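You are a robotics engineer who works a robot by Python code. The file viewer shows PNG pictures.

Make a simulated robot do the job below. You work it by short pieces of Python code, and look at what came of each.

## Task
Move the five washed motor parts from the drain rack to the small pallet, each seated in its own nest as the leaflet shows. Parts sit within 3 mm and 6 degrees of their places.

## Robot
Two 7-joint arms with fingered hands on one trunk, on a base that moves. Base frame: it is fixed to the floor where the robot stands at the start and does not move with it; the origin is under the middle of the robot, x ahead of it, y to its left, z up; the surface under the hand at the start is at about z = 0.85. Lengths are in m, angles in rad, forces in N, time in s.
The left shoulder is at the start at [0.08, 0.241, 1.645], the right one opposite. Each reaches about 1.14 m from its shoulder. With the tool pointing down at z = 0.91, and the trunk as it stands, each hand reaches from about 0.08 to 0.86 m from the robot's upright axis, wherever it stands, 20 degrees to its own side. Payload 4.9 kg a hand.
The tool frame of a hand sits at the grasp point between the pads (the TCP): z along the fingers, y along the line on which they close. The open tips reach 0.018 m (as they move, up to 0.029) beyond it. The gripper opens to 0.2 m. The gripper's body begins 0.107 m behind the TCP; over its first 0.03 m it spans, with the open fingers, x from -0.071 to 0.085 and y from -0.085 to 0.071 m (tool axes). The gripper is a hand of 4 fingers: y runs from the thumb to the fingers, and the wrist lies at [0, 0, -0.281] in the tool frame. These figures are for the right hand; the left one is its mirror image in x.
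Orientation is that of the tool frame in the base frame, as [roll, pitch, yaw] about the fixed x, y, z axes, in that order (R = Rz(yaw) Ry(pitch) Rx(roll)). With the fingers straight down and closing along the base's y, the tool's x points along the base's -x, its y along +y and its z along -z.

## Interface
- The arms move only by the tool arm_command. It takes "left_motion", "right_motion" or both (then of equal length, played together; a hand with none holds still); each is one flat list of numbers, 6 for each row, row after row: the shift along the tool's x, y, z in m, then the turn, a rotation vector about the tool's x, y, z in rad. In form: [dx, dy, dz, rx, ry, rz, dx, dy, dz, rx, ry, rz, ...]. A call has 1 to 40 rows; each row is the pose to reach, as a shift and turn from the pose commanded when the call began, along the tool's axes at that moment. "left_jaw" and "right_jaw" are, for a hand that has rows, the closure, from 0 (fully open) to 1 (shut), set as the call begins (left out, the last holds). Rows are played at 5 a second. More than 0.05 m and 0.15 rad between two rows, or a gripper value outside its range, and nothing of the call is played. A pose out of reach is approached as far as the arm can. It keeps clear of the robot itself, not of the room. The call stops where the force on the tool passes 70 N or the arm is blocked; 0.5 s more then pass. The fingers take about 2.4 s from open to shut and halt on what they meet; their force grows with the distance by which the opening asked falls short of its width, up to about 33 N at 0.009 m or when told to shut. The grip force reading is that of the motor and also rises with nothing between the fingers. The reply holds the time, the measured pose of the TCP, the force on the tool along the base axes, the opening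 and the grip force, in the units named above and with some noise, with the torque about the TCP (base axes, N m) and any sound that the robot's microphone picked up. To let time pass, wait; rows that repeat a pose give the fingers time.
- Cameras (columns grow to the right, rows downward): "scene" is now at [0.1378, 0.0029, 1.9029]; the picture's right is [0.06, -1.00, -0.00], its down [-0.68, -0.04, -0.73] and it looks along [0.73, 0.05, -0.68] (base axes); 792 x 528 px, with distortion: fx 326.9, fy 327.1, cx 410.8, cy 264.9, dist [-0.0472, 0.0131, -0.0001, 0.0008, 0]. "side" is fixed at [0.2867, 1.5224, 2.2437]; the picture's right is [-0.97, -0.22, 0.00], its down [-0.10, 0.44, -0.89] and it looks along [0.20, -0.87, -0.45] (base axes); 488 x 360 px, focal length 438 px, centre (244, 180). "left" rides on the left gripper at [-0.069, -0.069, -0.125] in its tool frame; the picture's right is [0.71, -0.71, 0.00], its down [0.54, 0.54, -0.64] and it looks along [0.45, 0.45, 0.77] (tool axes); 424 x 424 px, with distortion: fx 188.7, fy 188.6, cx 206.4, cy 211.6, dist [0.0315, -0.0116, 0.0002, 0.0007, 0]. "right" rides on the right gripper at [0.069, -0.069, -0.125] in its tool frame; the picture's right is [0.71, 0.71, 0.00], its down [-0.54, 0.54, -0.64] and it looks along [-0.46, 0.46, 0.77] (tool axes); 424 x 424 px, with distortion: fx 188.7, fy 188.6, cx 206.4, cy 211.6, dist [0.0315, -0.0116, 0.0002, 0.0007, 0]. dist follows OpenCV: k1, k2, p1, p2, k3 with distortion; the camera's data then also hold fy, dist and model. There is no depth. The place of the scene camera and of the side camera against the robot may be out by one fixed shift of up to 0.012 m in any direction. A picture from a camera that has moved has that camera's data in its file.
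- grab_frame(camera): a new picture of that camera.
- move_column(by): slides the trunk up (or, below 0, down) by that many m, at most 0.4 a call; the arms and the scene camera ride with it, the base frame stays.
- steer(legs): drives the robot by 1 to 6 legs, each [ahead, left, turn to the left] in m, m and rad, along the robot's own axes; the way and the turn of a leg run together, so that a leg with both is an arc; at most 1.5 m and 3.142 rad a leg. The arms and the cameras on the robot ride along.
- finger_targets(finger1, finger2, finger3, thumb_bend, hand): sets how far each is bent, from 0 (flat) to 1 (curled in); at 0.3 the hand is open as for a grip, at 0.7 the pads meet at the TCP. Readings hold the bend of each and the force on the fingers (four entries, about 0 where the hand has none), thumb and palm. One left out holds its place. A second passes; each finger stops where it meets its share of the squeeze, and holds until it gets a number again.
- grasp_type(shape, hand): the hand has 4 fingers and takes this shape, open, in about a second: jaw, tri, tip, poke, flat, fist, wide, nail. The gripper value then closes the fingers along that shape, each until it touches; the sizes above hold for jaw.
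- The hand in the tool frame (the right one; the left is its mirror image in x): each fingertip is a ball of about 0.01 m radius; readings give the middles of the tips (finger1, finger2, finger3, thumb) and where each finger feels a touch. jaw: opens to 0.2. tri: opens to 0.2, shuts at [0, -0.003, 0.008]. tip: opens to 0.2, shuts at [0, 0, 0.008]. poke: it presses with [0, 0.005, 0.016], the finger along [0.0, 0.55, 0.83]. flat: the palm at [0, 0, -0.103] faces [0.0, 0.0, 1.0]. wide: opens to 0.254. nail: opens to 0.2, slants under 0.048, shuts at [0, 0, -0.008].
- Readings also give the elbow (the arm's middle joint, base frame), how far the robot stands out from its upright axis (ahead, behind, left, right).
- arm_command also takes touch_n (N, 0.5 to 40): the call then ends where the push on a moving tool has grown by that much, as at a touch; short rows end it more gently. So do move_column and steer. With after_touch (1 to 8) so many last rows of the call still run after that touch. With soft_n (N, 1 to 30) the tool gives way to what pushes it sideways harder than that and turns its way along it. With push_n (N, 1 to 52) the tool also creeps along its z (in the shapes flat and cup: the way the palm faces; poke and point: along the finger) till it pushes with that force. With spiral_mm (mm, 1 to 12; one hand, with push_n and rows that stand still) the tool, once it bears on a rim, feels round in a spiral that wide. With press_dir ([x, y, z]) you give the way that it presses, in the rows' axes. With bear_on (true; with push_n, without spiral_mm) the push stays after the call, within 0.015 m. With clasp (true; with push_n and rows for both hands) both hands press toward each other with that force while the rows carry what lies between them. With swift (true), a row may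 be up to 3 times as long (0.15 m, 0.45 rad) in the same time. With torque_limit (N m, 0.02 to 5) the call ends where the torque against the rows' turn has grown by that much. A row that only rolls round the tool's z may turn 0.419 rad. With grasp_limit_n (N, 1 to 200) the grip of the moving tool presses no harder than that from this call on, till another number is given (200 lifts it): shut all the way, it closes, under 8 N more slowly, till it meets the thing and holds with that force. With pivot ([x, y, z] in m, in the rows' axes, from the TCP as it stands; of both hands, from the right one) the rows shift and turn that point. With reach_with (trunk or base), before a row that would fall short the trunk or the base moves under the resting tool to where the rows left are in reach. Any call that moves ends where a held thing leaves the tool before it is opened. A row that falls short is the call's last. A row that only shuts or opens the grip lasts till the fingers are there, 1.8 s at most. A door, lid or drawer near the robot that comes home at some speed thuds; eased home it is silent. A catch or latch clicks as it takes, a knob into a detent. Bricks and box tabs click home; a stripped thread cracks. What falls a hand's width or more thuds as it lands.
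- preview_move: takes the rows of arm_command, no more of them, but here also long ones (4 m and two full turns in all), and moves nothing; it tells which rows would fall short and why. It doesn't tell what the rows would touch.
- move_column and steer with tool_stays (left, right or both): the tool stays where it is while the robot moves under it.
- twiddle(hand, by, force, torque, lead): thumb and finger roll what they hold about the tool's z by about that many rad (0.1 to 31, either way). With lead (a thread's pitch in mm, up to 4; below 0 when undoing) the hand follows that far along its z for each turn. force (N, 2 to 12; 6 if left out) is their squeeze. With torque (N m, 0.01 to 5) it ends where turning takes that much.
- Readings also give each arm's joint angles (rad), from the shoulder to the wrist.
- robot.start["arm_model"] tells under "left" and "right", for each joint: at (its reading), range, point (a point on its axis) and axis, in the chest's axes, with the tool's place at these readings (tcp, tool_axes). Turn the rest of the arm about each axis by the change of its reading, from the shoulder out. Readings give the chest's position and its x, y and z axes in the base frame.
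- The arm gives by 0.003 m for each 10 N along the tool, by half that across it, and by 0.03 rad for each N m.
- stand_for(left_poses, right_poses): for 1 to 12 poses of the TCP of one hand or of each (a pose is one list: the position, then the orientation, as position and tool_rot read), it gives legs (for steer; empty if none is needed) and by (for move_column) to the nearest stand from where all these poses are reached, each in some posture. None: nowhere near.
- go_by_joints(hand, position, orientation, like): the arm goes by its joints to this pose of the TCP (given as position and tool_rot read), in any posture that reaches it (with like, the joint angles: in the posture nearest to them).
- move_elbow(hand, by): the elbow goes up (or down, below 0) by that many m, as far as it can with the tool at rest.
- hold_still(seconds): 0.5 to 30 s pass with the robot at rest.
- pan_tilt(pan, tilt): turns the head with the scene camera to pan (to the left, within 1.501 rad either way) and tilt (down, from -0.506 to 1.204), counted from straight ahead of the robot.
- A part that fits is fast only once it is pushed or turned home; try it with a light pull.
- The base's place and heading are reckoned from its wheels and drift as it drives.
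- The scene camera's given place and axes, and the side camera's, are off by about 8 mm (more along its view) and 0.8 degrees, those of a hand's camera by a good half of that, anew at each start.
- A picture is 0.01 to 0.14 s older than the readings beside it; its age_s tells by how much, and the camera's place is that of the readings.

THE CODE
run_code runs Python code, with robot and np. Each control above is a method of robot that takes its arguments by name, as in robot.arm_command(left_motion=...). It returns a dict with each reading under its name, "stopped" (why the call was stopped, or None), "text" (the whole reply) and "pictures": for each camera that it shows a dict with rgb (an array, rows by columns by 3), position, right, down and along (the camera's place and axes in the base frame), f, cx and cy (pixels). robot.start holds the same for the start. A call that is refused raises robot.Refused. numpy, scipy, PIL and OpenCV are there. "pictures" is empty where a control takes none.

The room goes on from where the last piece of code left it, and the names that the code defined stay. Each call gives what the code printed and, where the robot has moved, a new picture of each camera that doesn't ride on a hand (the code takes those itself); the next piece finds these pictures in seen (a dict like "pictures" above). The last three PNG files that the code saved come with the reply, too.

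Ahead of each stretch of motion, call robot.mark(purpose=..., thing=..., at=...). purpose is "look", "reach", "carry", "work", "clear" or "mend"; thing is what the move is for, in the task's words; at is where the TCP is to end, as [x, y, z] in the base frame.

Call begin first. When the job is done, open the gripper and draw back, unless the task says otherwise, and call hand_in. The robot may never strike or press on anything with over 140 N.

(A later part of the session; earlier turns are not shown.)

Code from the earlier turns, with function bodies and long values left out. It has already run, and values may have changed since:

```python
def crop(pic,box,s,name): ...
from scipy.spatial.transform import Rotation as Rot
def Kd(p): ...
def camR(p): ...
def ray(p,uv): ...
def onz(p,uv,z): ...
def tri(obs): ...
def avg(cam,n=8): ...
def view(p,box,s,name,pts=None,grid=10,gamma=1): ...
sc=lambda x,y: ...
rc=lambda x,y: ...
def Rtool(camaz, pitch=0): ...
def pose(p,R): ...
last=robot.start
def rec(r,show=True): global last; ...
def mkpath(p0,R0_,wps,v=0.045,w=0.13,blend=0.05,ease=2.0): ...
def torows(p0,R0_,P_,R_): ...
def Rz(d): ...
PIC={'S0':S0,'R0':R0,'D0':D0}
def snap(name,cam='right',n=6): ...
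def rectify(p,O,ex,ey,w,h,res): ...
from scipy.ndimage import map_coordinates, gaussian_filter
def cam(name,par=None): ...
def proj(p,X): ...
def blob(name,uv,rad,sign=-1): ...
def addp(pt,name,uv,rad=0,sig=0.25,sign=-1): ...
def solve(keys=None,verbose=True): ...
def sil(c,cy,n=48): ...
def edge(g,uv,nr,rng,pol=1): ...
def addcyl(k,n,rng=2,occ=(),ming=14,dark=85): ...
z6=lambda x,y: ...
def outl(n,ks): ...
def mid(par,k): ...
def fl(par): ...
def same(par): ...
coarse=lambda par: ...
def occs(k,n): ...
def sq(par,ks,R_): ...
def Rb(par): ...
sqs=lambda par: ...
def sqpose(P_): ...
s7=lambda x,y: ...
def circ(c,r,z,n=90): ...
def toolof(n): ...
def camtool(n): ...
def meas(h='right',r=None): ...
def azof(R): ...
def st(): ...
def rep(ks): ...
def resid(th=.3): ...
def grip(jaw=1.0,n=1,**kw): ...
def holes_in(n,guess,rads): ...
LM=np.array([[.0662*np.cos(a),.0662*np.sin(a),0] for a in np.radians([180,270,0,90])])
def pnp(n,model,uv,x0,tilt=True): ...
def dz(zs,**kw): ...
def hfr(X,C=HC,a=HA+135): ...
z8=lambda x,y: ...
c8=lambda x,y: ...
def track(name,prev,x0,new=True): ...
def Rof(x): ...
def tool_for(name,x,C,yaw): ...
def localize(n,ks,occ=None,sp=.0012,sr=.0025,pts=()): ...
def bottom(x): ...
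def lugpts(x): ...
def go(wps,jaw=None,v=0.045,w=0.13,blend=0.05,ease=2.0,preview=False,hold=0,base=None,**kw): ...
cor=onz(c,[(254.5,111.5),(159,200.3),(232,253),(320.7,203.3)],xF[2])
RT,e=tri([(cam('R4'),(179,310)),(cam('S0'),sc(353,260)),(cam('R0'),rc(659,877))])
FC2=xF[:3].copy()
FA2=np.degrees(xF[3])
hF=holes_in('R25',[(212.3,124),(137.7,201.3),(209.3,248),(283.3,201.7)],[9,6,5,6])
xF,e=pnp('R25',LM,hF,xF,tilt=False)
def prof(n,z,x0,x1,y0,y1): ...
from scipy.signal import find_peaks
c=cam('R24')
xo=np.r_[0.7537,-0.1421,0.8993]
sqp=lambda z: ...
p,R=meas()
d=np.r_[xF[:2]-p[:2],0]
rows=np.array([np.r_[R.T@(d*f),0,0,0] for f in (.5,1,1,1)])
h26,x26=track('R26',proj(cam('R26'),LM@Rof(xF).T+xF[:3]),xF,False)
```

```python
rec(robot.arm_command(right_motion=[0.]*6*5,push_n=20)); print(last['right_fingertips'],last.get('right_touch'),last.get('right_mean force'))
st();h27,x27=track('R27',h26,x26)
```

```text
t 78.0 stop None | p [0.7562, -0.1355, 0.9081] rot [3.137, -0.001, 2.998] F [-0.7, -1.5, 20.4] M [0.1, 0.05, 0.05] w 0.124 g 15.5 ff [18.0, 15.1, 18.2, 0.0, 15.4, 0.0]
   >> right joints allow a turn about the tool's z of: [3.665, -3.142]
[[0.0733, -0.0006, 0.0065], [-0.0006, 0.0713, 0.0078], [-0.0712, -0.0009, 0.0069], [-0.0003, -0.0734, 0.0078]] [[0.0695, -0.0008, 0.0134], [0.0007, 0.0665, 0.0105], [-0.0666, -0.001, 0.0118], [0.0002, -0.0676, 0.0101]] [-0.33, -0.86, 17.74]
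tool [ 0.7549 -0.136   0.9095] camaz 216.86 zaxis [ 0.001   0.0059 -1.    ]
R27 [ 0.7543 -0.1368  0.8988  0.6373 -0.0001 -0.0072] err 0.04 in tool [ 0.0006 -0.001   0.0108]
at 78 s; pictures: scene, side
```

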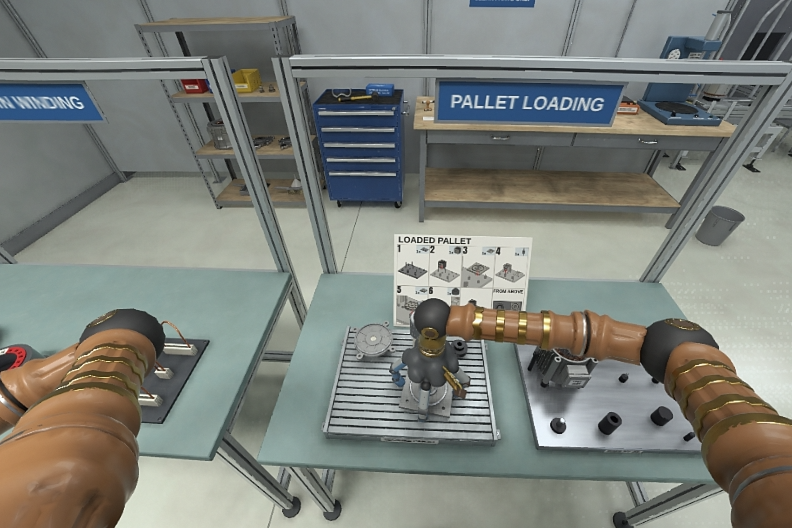

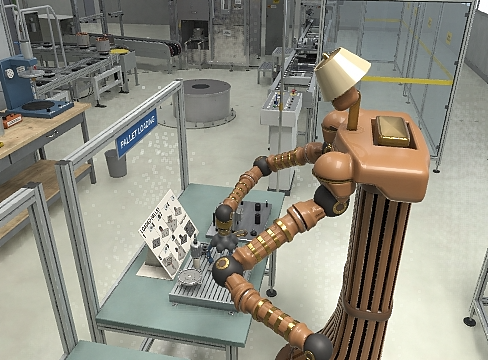

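```python
robot.mark(purpose='carry',thing='square flange',at=[0.866,-0.725,0.91])
dz([.003,.006,.010,.015,.021]); print(last['right_fingertips'],last.get('right_touch'))
st();h28,x28=track('R28',h27,x27);print(h28-h27)
view(PIC['R28'],(0,0,424,330),3,'a.png',pts=h28,grid=20)
```

```text
t 79.8 stop stopped in row 5 (right hand): the held thing left the tool; the commanded pose is now the measured one | p [0.7547, -0.1366, 0.9248] rot [3.14, 0.001, 2.998] F [0.4, -0.2, -1.6] M [0.01, -0.01, 0.0] w 0.075 g 0.1 ff [0.0, 0.1, 0.0, 0.1, 0.1, 0.0]
   >> right joints allow a turn about the tool's z of: [3.491, -3.142]
   >> stopped in row 5 (right hand): the held thing left the tool; the commanded pose is now the measured one
[[0.0445, -0.0006, 0.0084], [0.0002, 0.0434, 0.0084], [-0.0433, 0.0002, 0.0077], [0.0002, -0.0483, 0.0075]] None
tool [ 0.7535 -0.1379  0.9251] camaz 216.78 zaxis [ 0.0012  0.0019 -1.    ]
R28 [ 0.7493 -0.1404  0.9174  0.6424 -0.2307 -0.0054] err 2.84 in tool [ 0.0037 -0.0031  0.0077]
[[ 2.1046 -2.0468]
 [-3.3248 10.027 ]
 [ 1.5984 -8.7064]
 [-3.433  -7.2243]]
at 80 s; pictures: scene, side, a.png
```

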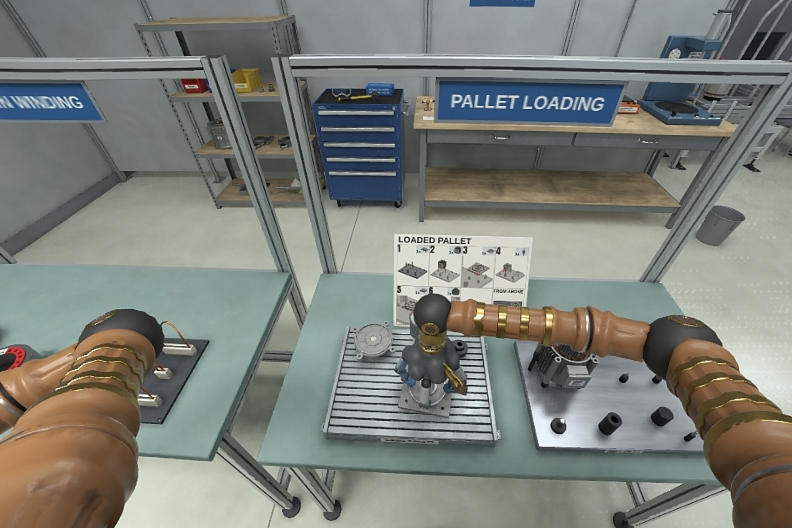

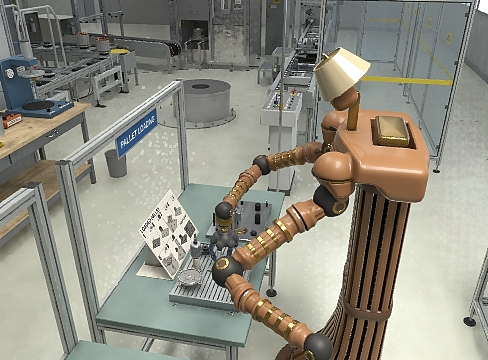

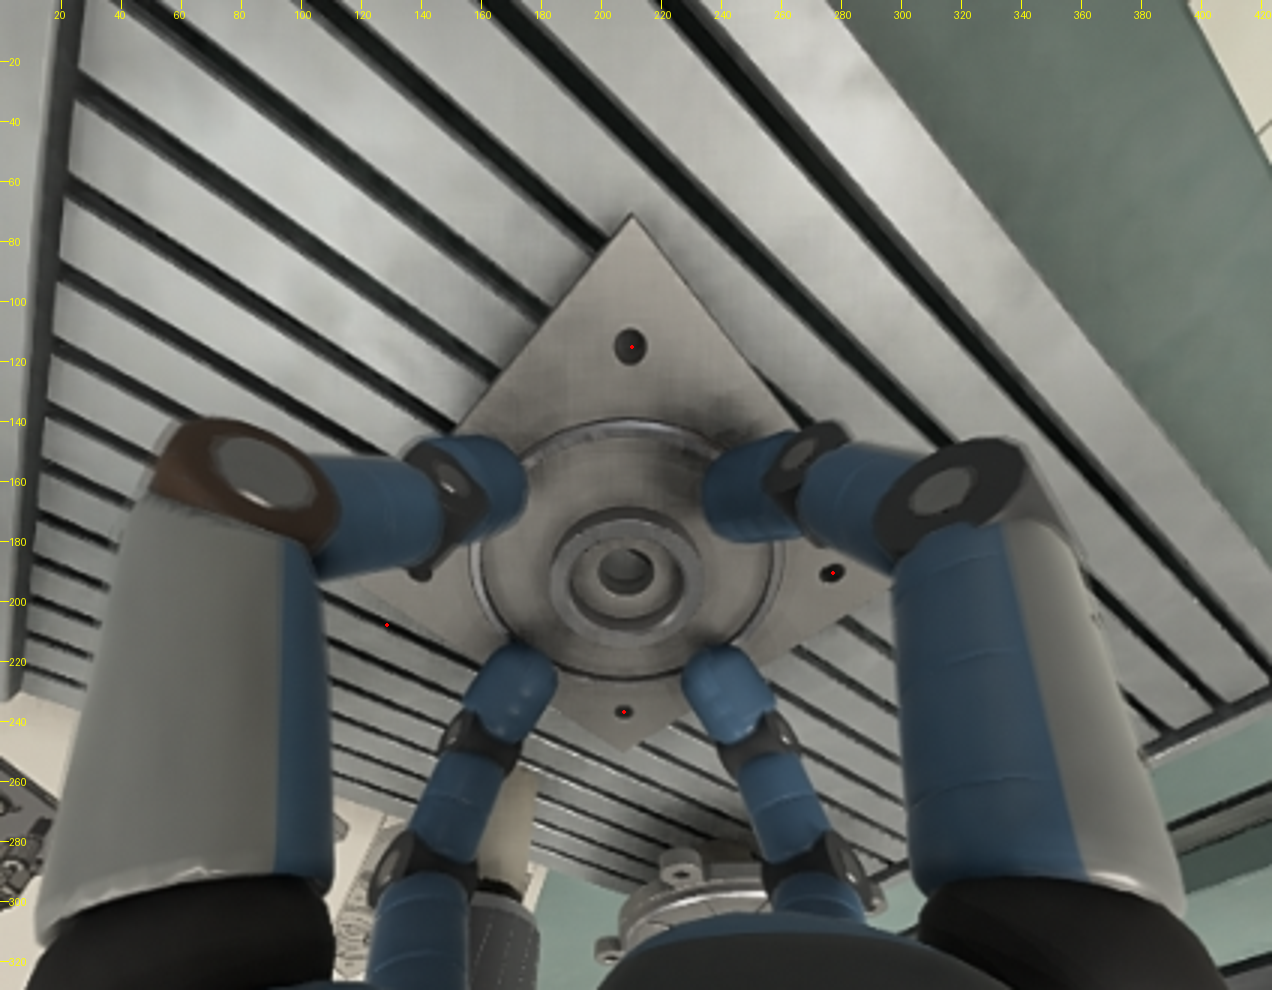

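```python
c=cam('R28');h=holes_in('R28',[(209.5,115),(207,237),(277,190.5)],[8,4.5,6])
xF,e=pnp('R28',LM[[0,2,3]],h,x27,tilt=False);print(xF,e,np.degrees(xF[3]))
robot.mark(purpose='mend',thing='square flange',at=[xF[0],xF[1],0.945])
go([([xF[0],xF[1],0.945],Rtool(180+np.degrees(xF[3])-12))],v=.015,ease=1,jaw=0.6,grasp_limit_n=200)
rec(robot.grasp_type(shape='nail',hand='right'));print(last['right_fingertips'],last['right_bend'])
grip(0.72);print(last['right_fingertips'],last['right_bend'])
st();snap('R29');snap('S11','scene')
view(PIC['R29'],(0,0,424,330),3,'a.png',pts=proj(camtool('R29'),last['right_fingertips']),grid=20)
view(PIC['S11'],(360,290,510,440),7,'b.png')
```

```text
[ 0.7536 -0.1358  0.8992  0.6379 -0.     -0.    ] 0.18161970232981162 36.550831109123365
t 81.3 stop None | p [0.7548, -0.1353, 0.9443] rot [-3.141, -0.003, 2.784] F [-0.7, 0.5, 0.7] M [0.01, -0.01, -0.01] w 0.0797 g 0.1 ff [0.1, 0.0, 0.0, 0.0, 0.1, 0.0]
   >> right joints allow a turn about the tool's z of: [3.142, -3.316]
t 82.2 stop None | p [0.7549, -0.1354, 0.9442] rot [-3.139, -0.002, 2.785] F [-0.6, 0.2, 0.0] M [-0.01, 0.01, 0.04] w 0.1914 g 0.0 ff [0.0, 0.1, 0.0, 0.1, 0.1, 0.1]
[[0.1365, 0.0, -0.0065], [0.0005, 0.1094, 0.0083], [-0.1369, 0.0, -0.0061], [-0.0004, -0.1093, 0.0084]] [0.11, 0.3, 0.11, 0.32]
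t 85.5 stop None | p [0.7549, -0.1354, 0.9441] rot [-3.139, -0.002, 2.785] F [0.7, 0.7, 0.2] M [-0.02, 0.02, 0.03] w 0.054 g 0.1 ff [0.0, 0.0, 0.1, 0.1, 0.1, 0.0]
   >> right joints allow a turn about the tool's z of: [3.142, -3.316]
[[0.1452, 0.0, -0.0117], [-0.0003, 0.0362, -0.0037], [-0.1446, 0.0002, -0.0108], [0.0001, -0.0368, -0.0034]] [0.0, 0.62, 0.0, 0.54]
tool [ 0.7552 -0.1368  0.9451] camaz 204.53 zaxis [-0.0028 -0.003  -1.    ]
at 86 s; pictures: scene, side, a.png, b.png
```

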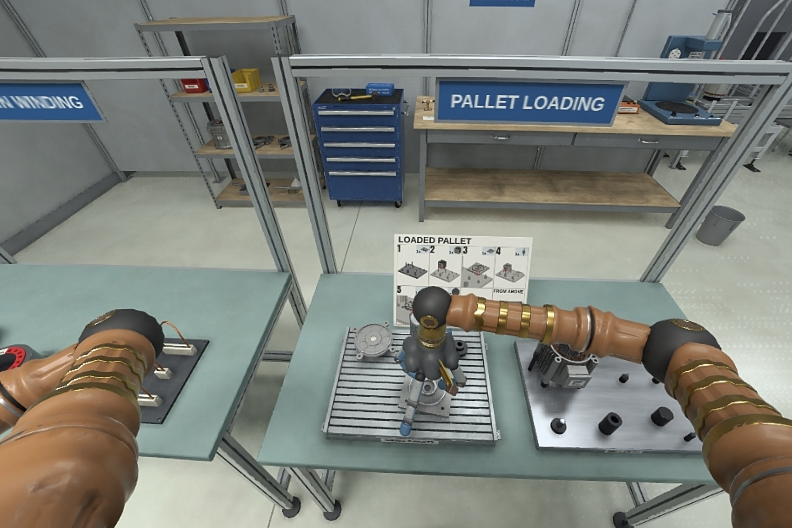

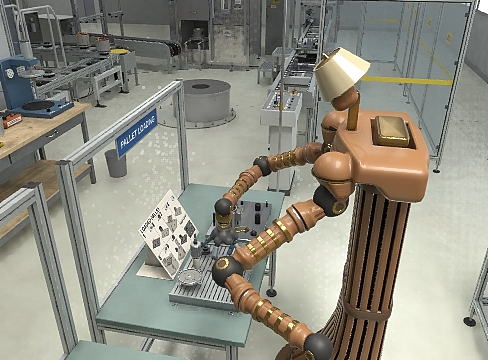

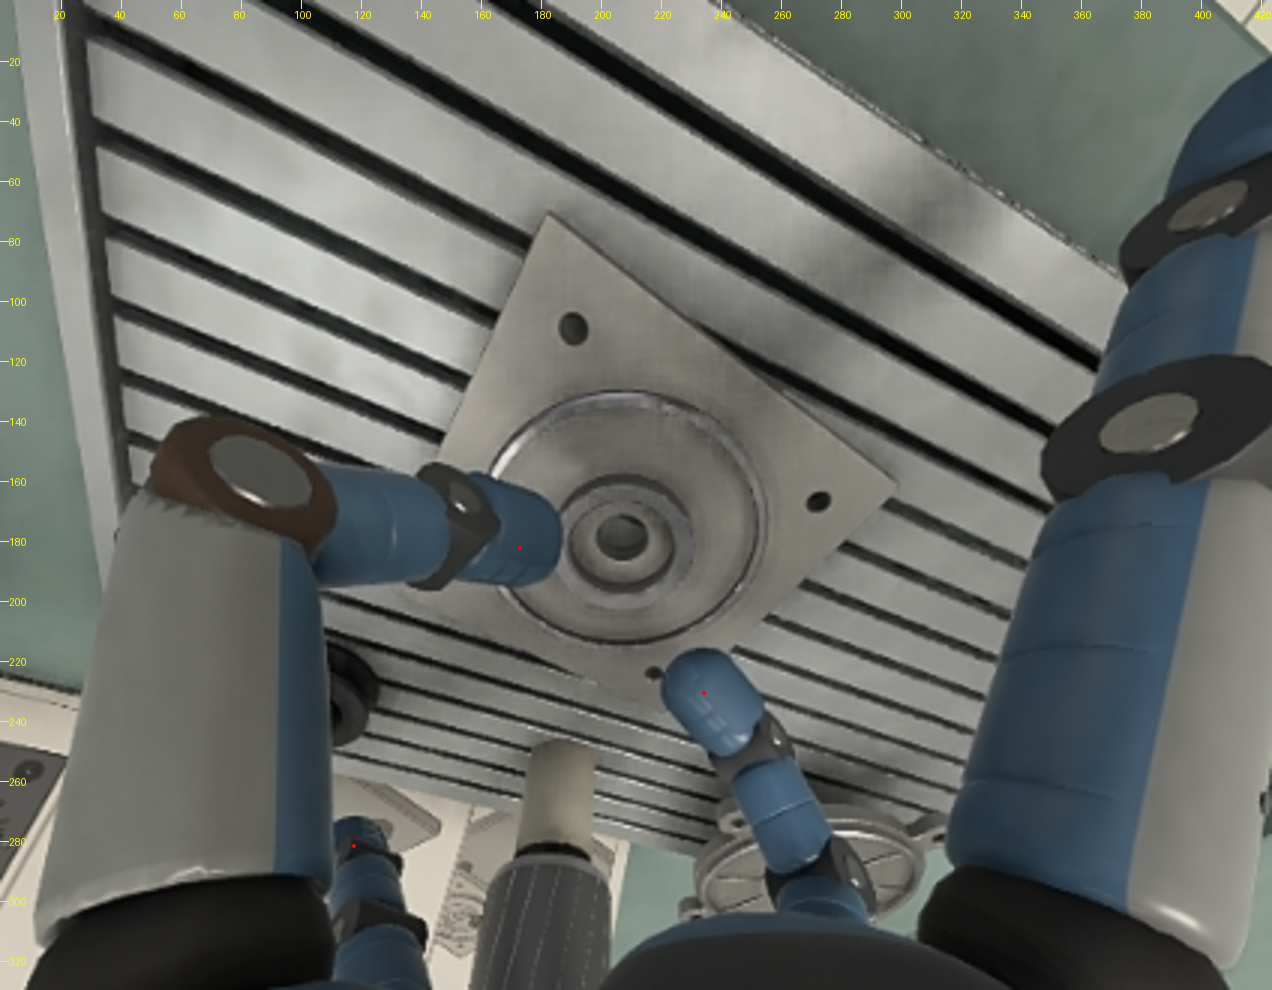

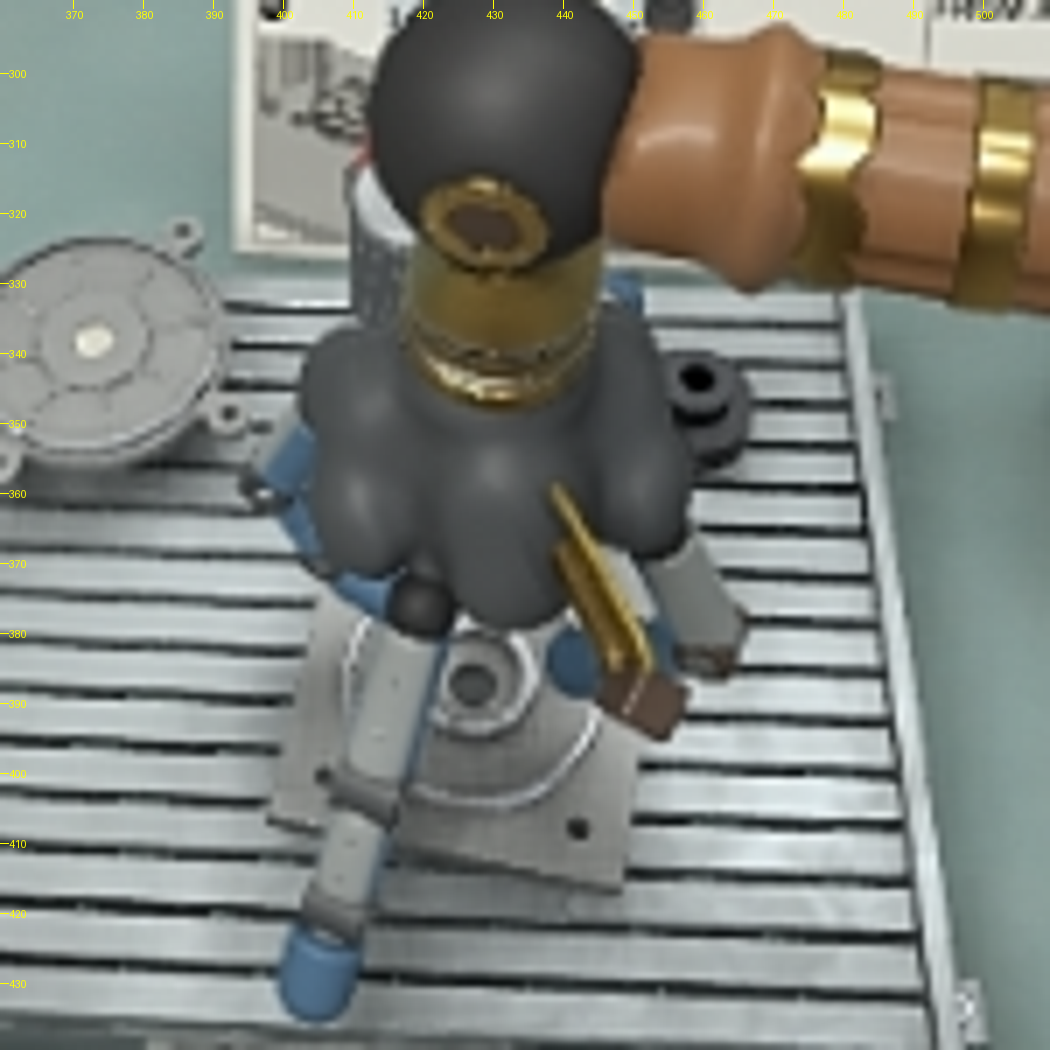

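```python
h=holes_in('R29',[(190.5,109),(217.5,224),(272.3,166.7)],[8,3,6])
xF,e=pnp('R29',LM[[0,2,3]],h,xF,tilt=False);print(xF,e,np.degrees(xF[3]))
RF=Rtool(180+np.degrees(xF[3])-12)
robot.mark(purpose='reach',thing='square flange',at=[xF[0],xF[1],0.907])
p,R=meas(); t=np.r_[p[:2]+.7*(xF[:2]-p[:2]),0.913]
go([(t,Rot.from_matrix([R,RF,RF]).mean().as_matrix())],v=.012,ease=1.5)
rec(robot.arm_command(right_motion=[0.]*6*6,push_n=4)); print(last['right_fingertips'],last.get('right_touch'))
st();snap('R30')
view(PIC['R30'],(0,0,424,330),3,'a.png',pts=np.r_[proj(camtool('R30'),last['right_fingertips']),proj(cam('R30'),LM@Rof(xF).T+xF[:3])],grid=20)
```

```text
[ 0.7552 -0.1362  0.899   0.6379  0.     -0.    ] 0.2650921427494666 36.54692541237503
t 86.8 stop None | p [0.7551, -0.1342, 0.9121] rot [3.137, 0.003, 2.787] F [0.0, 0.5, -1.0] M [-0.01, 0.03, 0.0] w 0.0532 g 0.0 ff [0.0, 0.0, 0.0, 0.1, 0.0, 0.1]
   >> right joints allow a turn about the tool's z of: [3.491, -3.316]
t 88.5 stop None | p [0.7573, -0.1338, 0.9073] rot [3.133, 0.001, 2.783] F [0.4, -1.3, 3.6] M [-0.05, 0.02, -0.01] w 0.0545 g 0.0 ff [0.1, 1.5, 0.0, 0.0, 2.4, 0.1]
   >> right joints allow a turn about the tool's z of: [3.491, -3.316]
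[[0.1461, 0.0004, -0.0129], [0.0005, 0.036, -0.0032], [-0.1446, 0.0002, -0.0108], [-0.0001, -0.0368, -0.0038]] [None, [-0.0011, 0.0449, 0.0029], None, [0.0025, -0.0317, 0.0072]]
tool [ 0.7559 -0.1339  0.9077] camaz 204.52 zaxis [ 0.0051  0.0077 -1.    ]
at 89 s; pictures: scene, side, a.png
```

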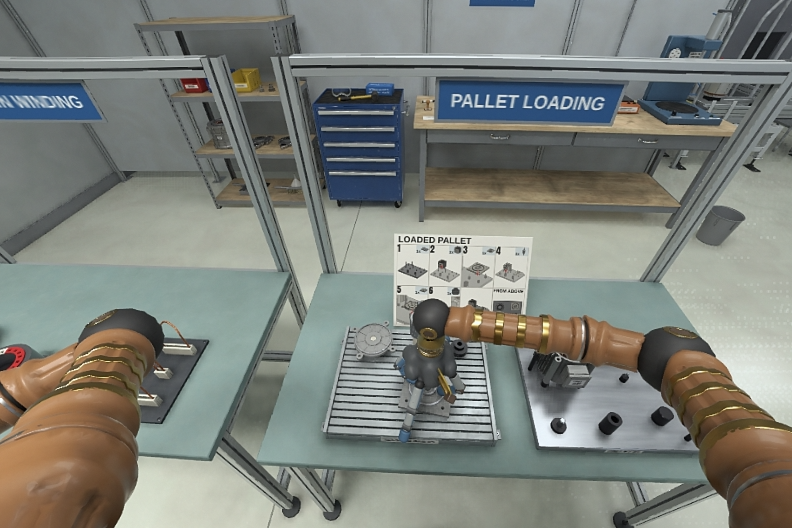

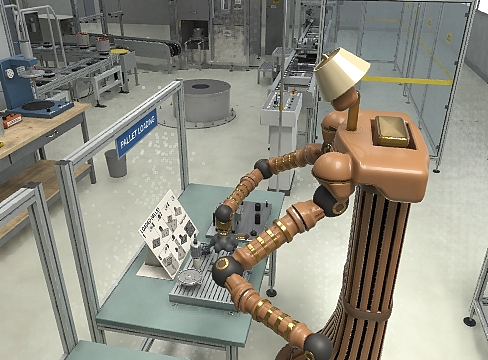

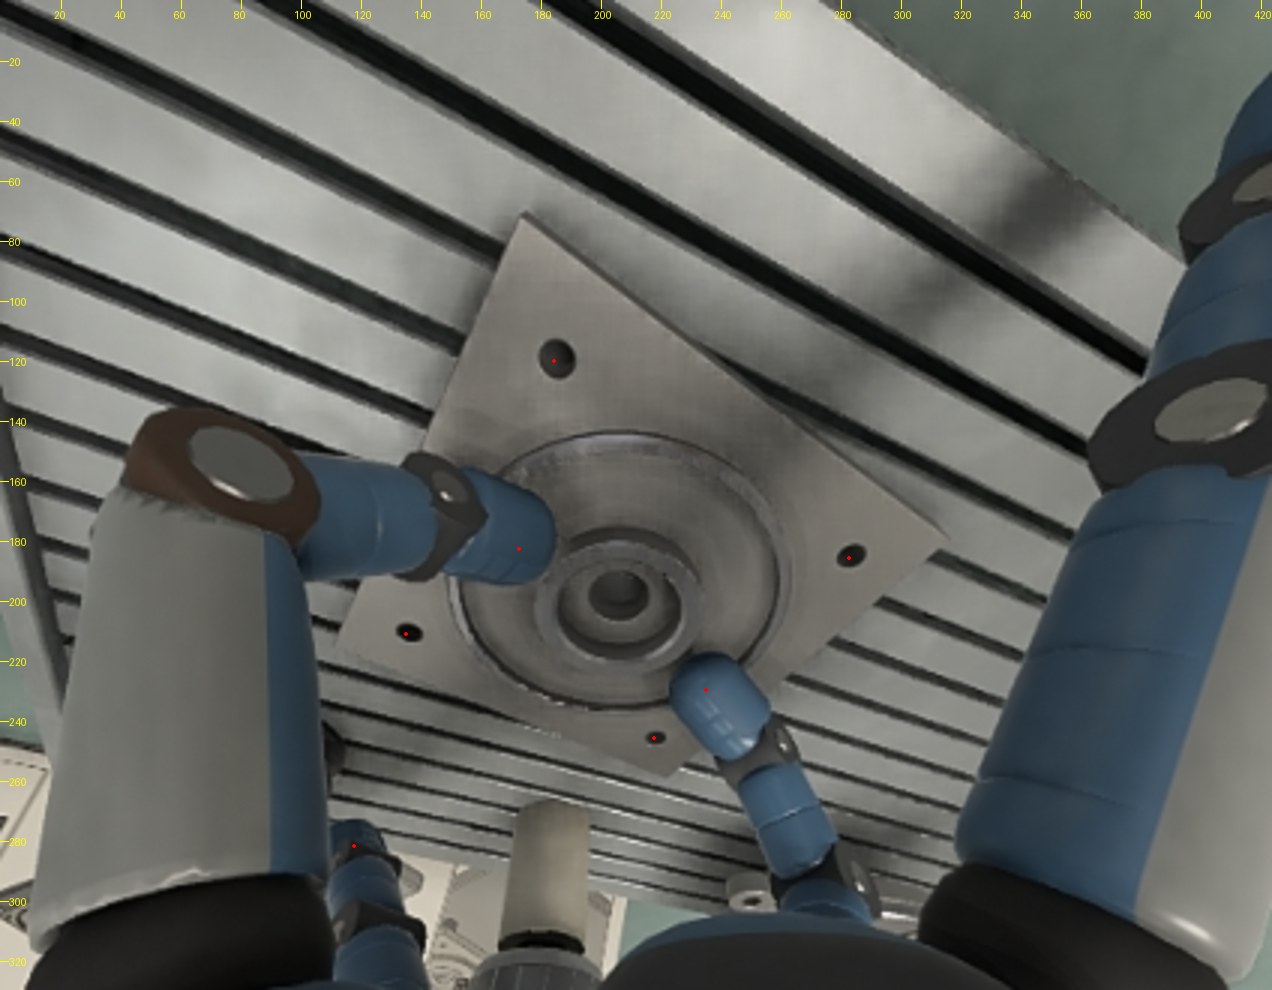

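```python
RADS=[9,6,4.5,6]
h30,x30=track('R30',proj(cam('R30'),LM@Rof(xF).T+xF[:3]),xF,False)
grip(1.0,n=6,grasp_limit_n=12,push_n=4); print(last['right_fingertips'],last.get('right_touch'))
st();h31,x31=track('R31',h30,x30)
view(PIC['R31'],(100,100,320,300),5,'a.png',pts=proj(camtool('R31'),last['right_fingertips']),grid=20)
```

```text
R30 [ 0.7547 -0.1352  0.8983  0.6347  0.0017 -0.0135] err 0.08 in tool [ 0.0008 -0.0017  0.0093]
t 90.2 stop None | p [0.7562, -0.1338, 0.9063] rot [3.134, 0.002, 2.787] F [1.1, 1.3, 3.6] M [0.03, 0.01, 0.03] w 0.0437 g 5.6 ff [0.0, 5.9, 0.0, 0.0, 4.0, 0.0]
   >> right joints allow a turn about the tool's z of: [3.491, -3.316]
[[0.1358, -0.0004, -0.0041], [0.0006, 0.0286, -0.0087], [-0.1351, 0.0005, -0.0038], [0.0, -0.0327, -0.0078]] [None, [-0.0012, 0.022, -0.002], None, [0.0016, -0.0256, -0.001]]
tool [ 0.7557 -0.1335  0.9055] camaz 204.63 zaxis [ 0.0054  0.0055 -1.    ]
R31 [ 0.7547 -0.1352  0.8968  0.6329 -0.0031 -0.014 ] err 0.14 in tool [ 0.0003 -0.002   0.0086]
at 90 s; pictures: scene, side, a.png
```

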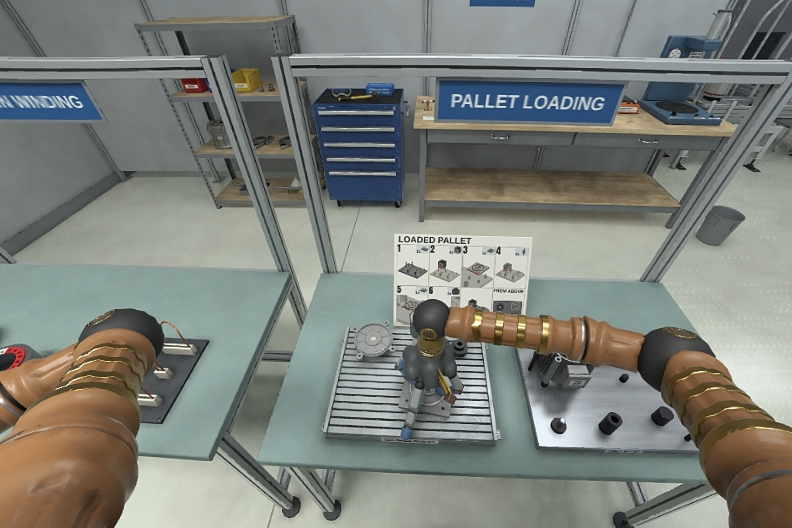

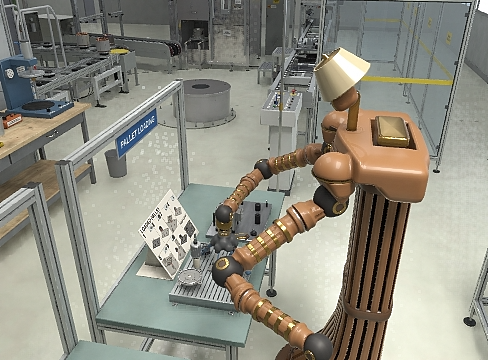

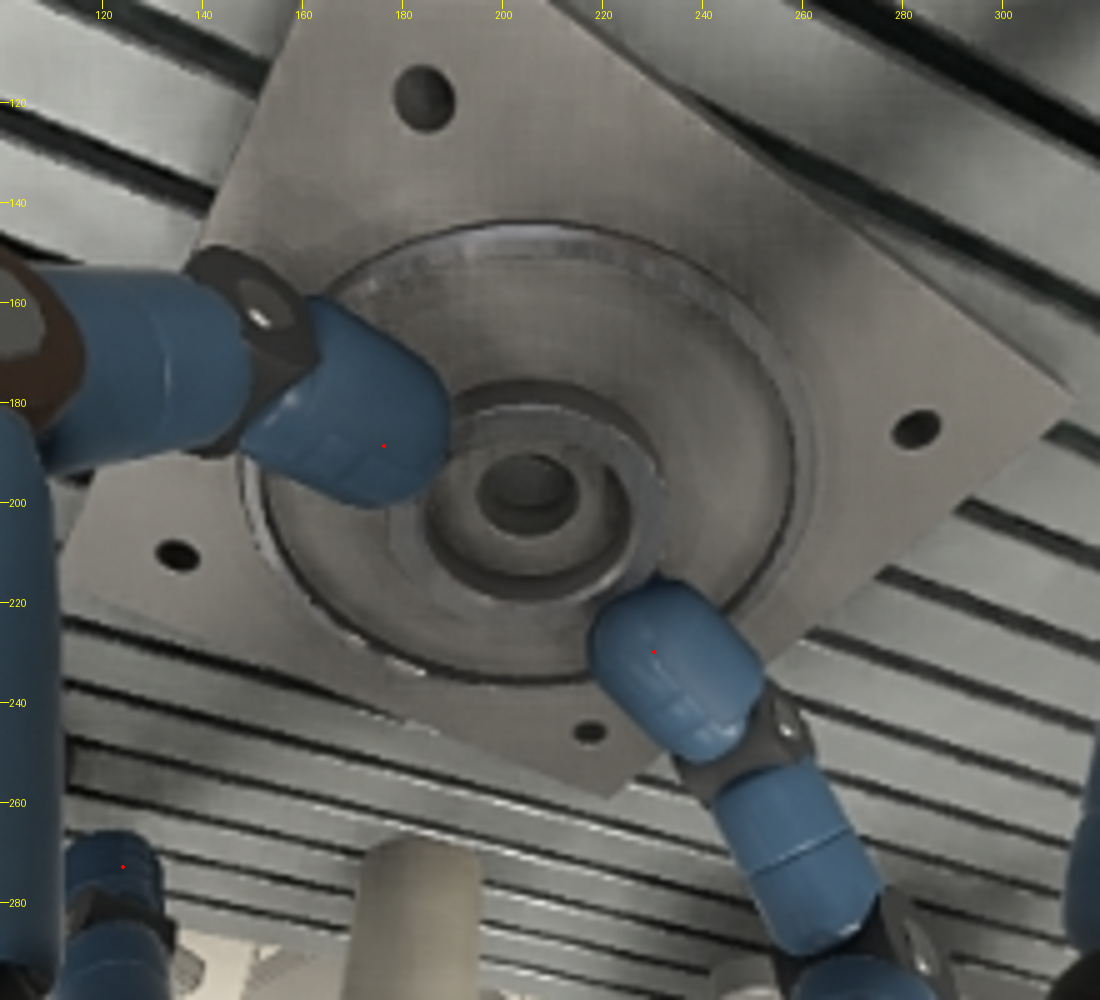

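```python
rec(robot.arm_command(right_motion=[0.]*6*7,push_n=12)); print(last['right_fingertips'],last.get('right_touch'))
st();h32,x32=track('R32',h31,x31)
view(PIC['R32'],(100,100,320,300),5,'a.png',pts=proj(camtool('R32'),last['right_fingertips']),grid=20)
```

```text
t 91.8 stop None | p [0.7561, -0.1336, 0.9048] rot [3.134, 0.002, 2.787] F [-1.1, 1.3, 11.4] M [-0.04, 0.04, -0.01] w 0.0439 g 5.1 ff [0.1, 10.1, 0.0, 0.0, 8.4, 0.1]
   >> right joints allow a turn about the tool's z of: [3.491, -3.316]
[[0.1389, 0.0, -0.007], [0.0006, 0.0286, -0.0087], [-0.1324, 0.0001, -0.0042], [-0.0004, -0.0326, -0.0091]] [None, [0.0001, 0.0218, -0.0019], None, [0.0022, -0.0265, -0.0015]]
tool [ 0.7554 -0.1344  0.906 ] camaz 204.57 zaxis [ 0.0055  0.0058 -1.    ]
R32 [ 0.7542 -0.1365  0.8984  0.6324 -0.0019 -0.012 ] err 0.08 in tool [ 0.0005 -0.0025  0.0076]
at 92 s; pictures: scene, side, a.png
```

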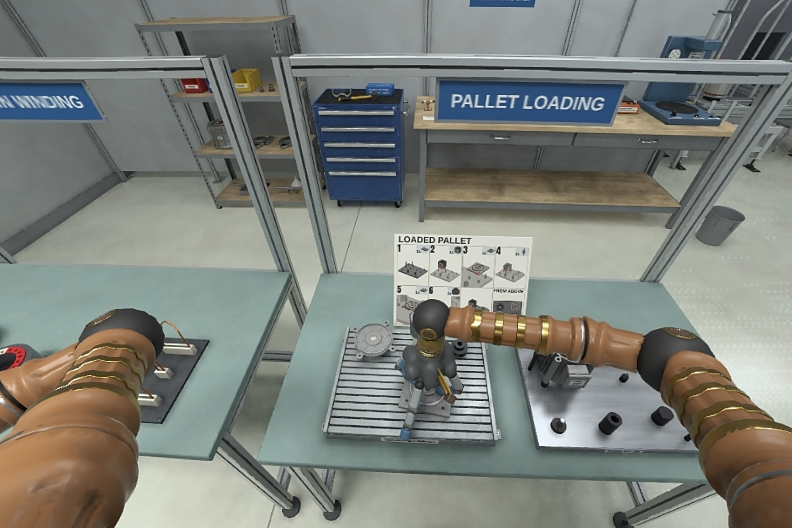

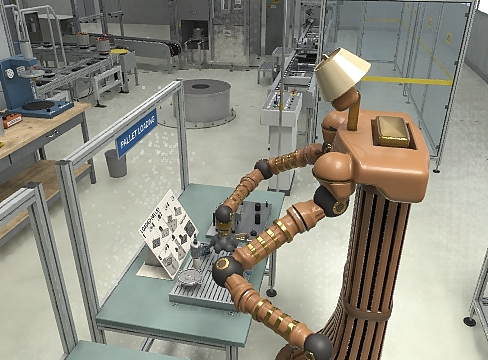

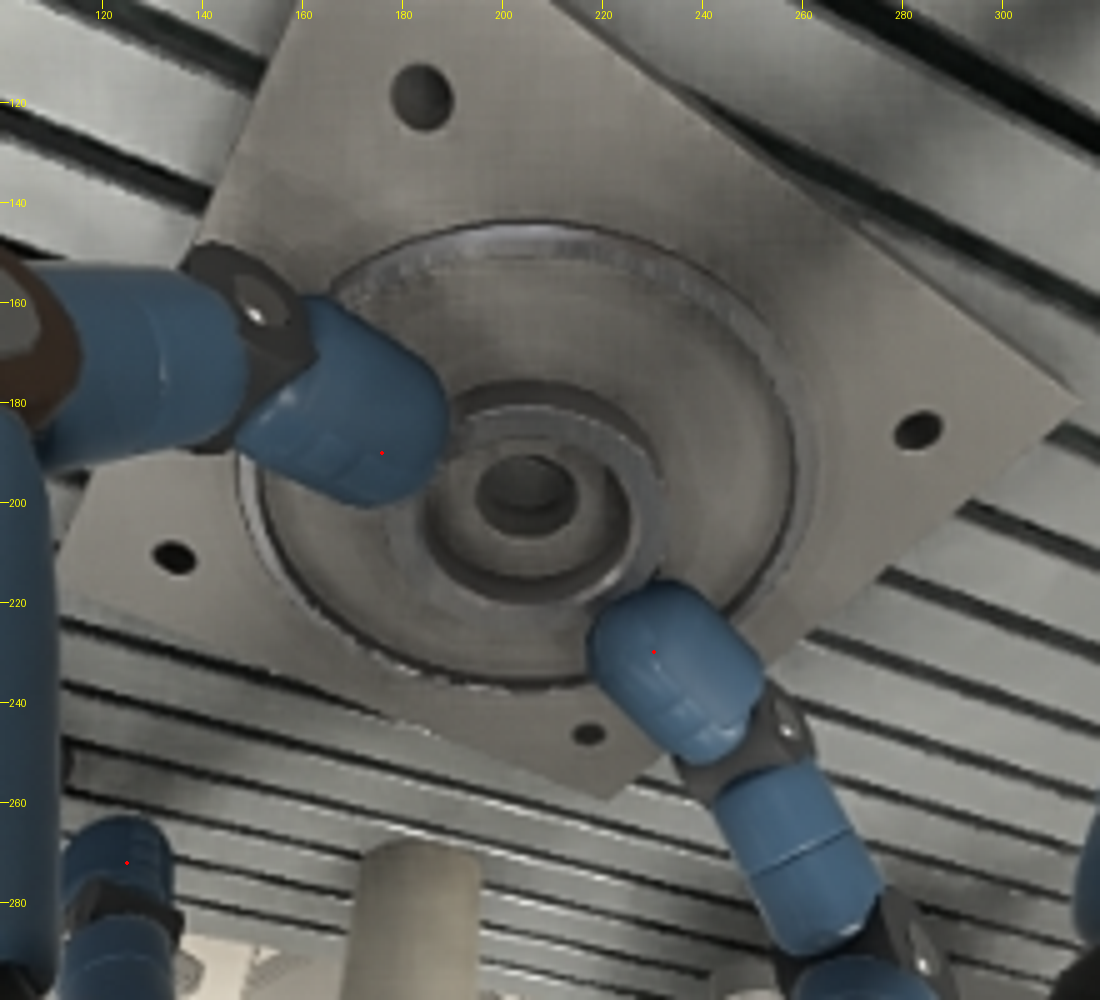

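```python
def line_edge(n,a,b,z,rng=4,pol=0,m=30):
    c=cam(n);a=np.array(a,float);b=np.array(b,float);uv=a+np.linspace(0,1,m)[:,None]*(b-a);d=(b-a)/np.linalg.norm(b-a);nr=np.tile([d[1],-d[0]],(m,1))
    o,s,_=edge(c['_g'],uv,nr,rng,pol);return onz(c,uv+nr*o[:,None],z)
for n,a,b in [('R24',(267,5),(322,75)),('R25',(290,6),(372,115)),('R26',(295,6),(378,120))]:
    P_=line_edge(n,a,b,.889);k=np.polyfit(P_[:,1],P_[:,0],1);print(n,P_[0],P_[-1],'x at y=-0.136: %.4f'%np.polyval(k,-.136),'ang',np.degrees(-k[0]))
print(onz(cam('S10'),[(335,433.5),(485,439)],.889))
view(PIC['R32'],(240,0,424,140),7,'a.png',pts=proj(cam('R32'),[[.631,y,.889] for y in np.arange(-.25,-.05,.005)]))
```

```text
R24 [ 0.634  -0.2329  0.889 ] [ 0.6328 -0.1717  0.889 ] x at y=-0.136: 0.6322 ang 1.1370830414219473
R25 [ 0.6333 -0.1789  0.889 ] [ 0.6338 -0.0893  0.889 ] x at y=-0.136: 0.6325 ang 0.8814679134577985
R26 [ 0.6352 -0.1723  0.889 ] [ 0.6333 -0.077   0.889 ] x at y=-0.136: 0.6345 ang 1.158105859474071
[[ 0.6275  0.0829  0.889 ]
 [ 0.6363 -0.2767  0.889 ]]
at 92 s; pictures: a.png
```

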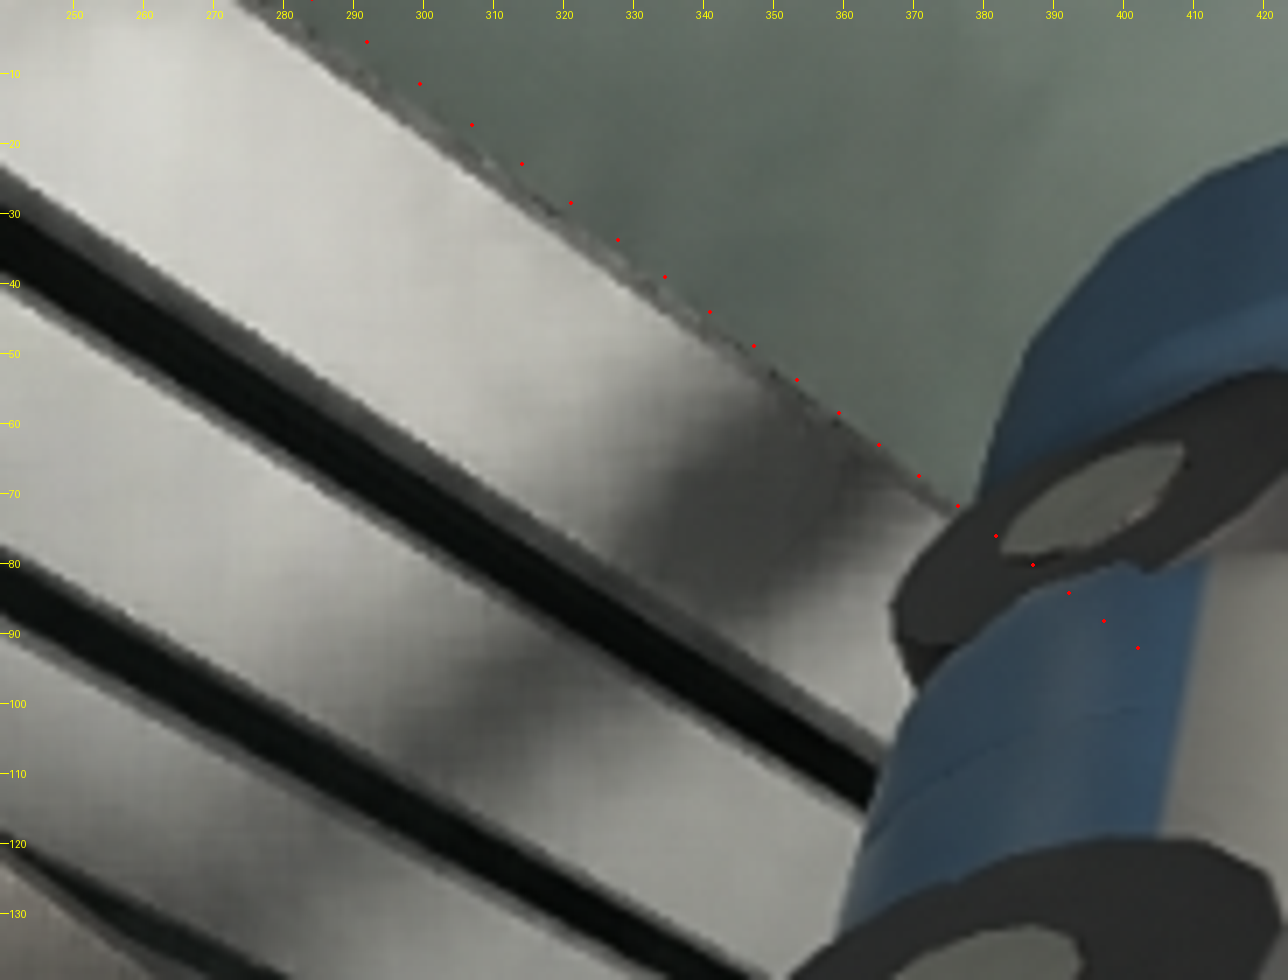

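```python
xF=np.r_[x32[:2],0.899,x32[3],0,0]
robot.mark(purpose='mend',thing='square flange',at=[xF[0],xF[1],0.917])
p,R=meas()
go([(p+[0,0,.028],None)],v=.014,ease=1,jaw=0.75,grasp_limit_n=200)
rec(robot.grasp_type(shape='jaw',hand='right'))
RF=Rtool(180+np.degrees(xF[3]))
go([([xF[0],xF[1],0.9275],RF)],jaw=0.75,v=.002,w=.03,ease=1,hold=3)
print(last['right_fingertips']);st();snap('R33')
view(PIC['R33'],(60,60,360,300),4,'a.png',pts=np.r_[proj(camtool('R33'),last['right_fingertips']),proj(cam('R33'),LM@Rof(xF).T+xF[:3])],grid=20)
```

```text
t 93.1 stop None | p [0.7567, -0.1332, 0.9271] rot [3.136, 0.002, 2.786] F [0.0, 0.2, -0.7] M [-0.02, 0.04, 0.03] w 0.0495 g 0.0 ff [0.1, 0.0, 0.0, 0.1, 0.1, 0.1]
   >> right joints allow a turn about the tool's z of: [3.316, -3.316]
t 94.0 stop None | p [0.7567, -0.1331, 0.9275] rot [3.136, 0.002, 2.786] F [-1.5, 0.4, -1.0] M [0.01, -0.05, 0.0] w 0.1904 g 0.0 ff [0.0, 0.0, 0.0, 0.0, 0.0, 0.0]
t 96.7 stop None | p [0.7547, -0.1356, 0.9283] rot [-3.136, -0.004, 2.987] F [0.3, 0.1, -0.5] M [-0.01, 0.0, 0.02] w 0.057 g 0.2 ff [0.0, 0.0, 0.0, 0.1, 0.0, 0.0]
   >> right joints allow a turn about the tool's z of: [3.491, -3.142]
[[0.0325, 0.0, 0.0069], [0.0, 0.0331, 0.0071], [-0.034, 0.0011, 0.0067], [-0.0006, -0.0391, 0.0075]]
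tool [ 0.7529 -0.1357  0.9254] camaz 216.29 zaxis [-0.0039 -0.0041 -1.    ]
at 97 s; pictures: scene, side, a.png
```

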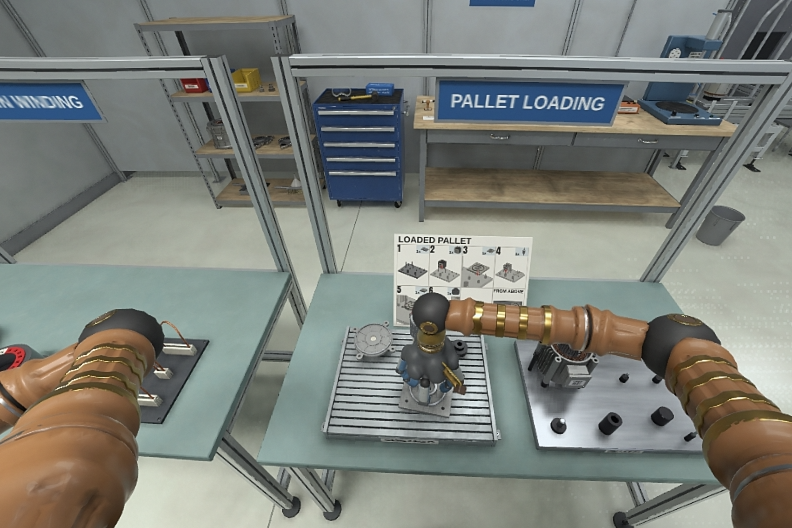

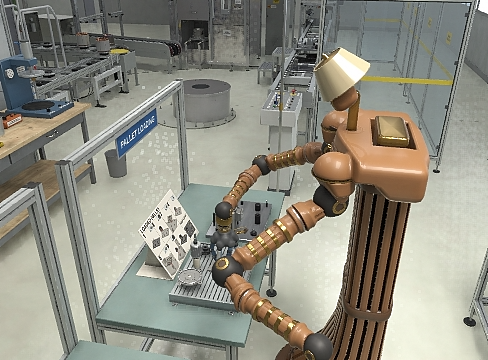

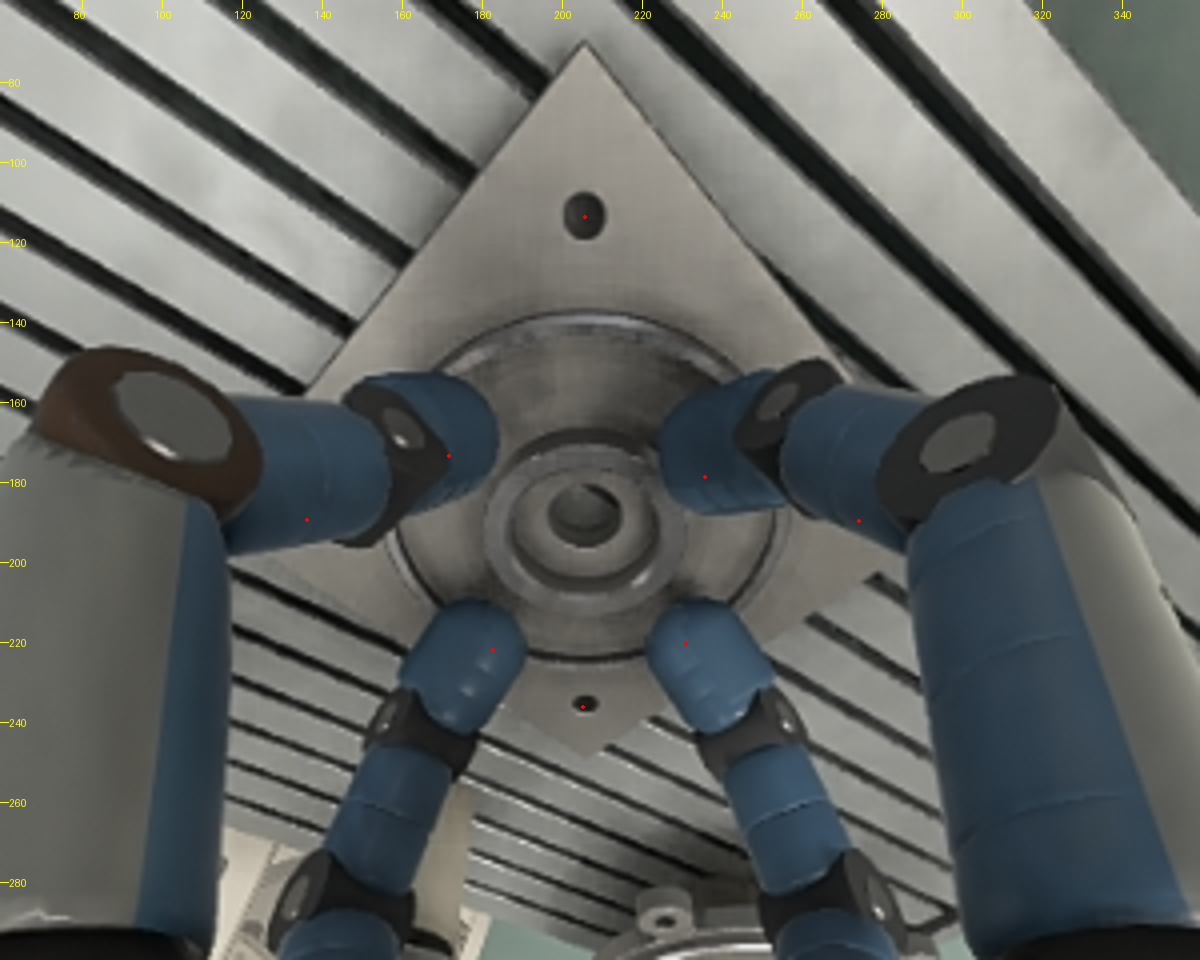

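```python
dz([-.003,-.006,-.009,-.012,-.014],touch_n=4); print(last['right_fingertips'],last.get('right_touch'))
p,R=st()
assert p[2]<0.923
robot.mark(purpose='work',thing='square flange',at=[0.645,xF[1],0.918])
d=np.array([0.6465-xF[0]-.001,0,0]); dy=46.1-np.degrees(xF[3])
go([(p+d,Rz(dy)@R)],v=.011,ease=2,push_n=4); print(last['right_fingertips'],last.get('right_touch'))
st();snap('R34')
view(PIC['R34'],(0,0,424,330),3,'a.png',pts=np.r_[proj(cam('R34'),LM@Rz(46.1).T+[0.6465,xF[1],.899]),proj(cam('R34'),[[.633-.019*(y+.136),y,.889] for y in np.arange(-.3,0.05,.01)])],grid=20)
```

```text
t 98.1 stop stopped in row 4 (right hand): the force on the tool changed by as much as was asked; the commanded pose now lies on the row's line, as far along as the tool got | p [0.7523, -0.1347, 0.9197] rot [-3.137, -0.004, 2.987] F [-0.4, 0.2, 1.4] M [0.01, -0.02, -0.01] w 0.0493 g 0.1 ff [0.0, 0.7, 0.6, 0.1, 0.2, 0.0]
   >> right joints allow a turn about the tool's z of: [3.491, -3.142]
   >> stopped in row 4 (right hand): the force on the tool changed by as much as was asked; the commanded pose now lies on the row's line, as far along as the tool got
[[0.0354, -0.0006, 0.0077], [0.0002, 0.0332, 0.0087], [-0.0348, -0.0006, 0.0075], [-0.0004, -0.0355, 0.0089]] [None, [-0.002, 0.0327, 0.0207], [-0.0321, 0.0029, 0.0197], None]
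tool [ 0.7522 -0.1366  0.9206] camaz 216.19 zaxis [-0.0034 -0.0019 -1.    ]
t 100.9 stop None | p [0.6464, -0.1351, 0.919] rot [-3.136, 0.004, -3.13] F [2.9, -1.1, 4.9] M [0.0, -0.09, -0.04] w 0.0492 g 0.1 ff [1.4, 0.9, 4.0, 0.1, 0.6, 0.0]
   >> right joints allow a turn about the tool's z of: [3.491, -3.491]
[[0.0354, -0.0006, 0.0077], [0.0007, 0.0346, 0.008], [-0.0348, -0.0006, 0.0075], [-0.0002, -0.0347, 0.0084]] [[0.0328, 0.0029, 0.0189], [0.003, 0.0332, 0.0184], [-0.0295, 0.0007, 0.0135], [0.0016, -0.0369, 0.0197]]
tool [ 0.6458 -0.1363  0.9215] camaz 225.79 zaxis [ 0.0039 -0.004  -1.    ]
at 101 s; pictures: scene, side, a.png
```

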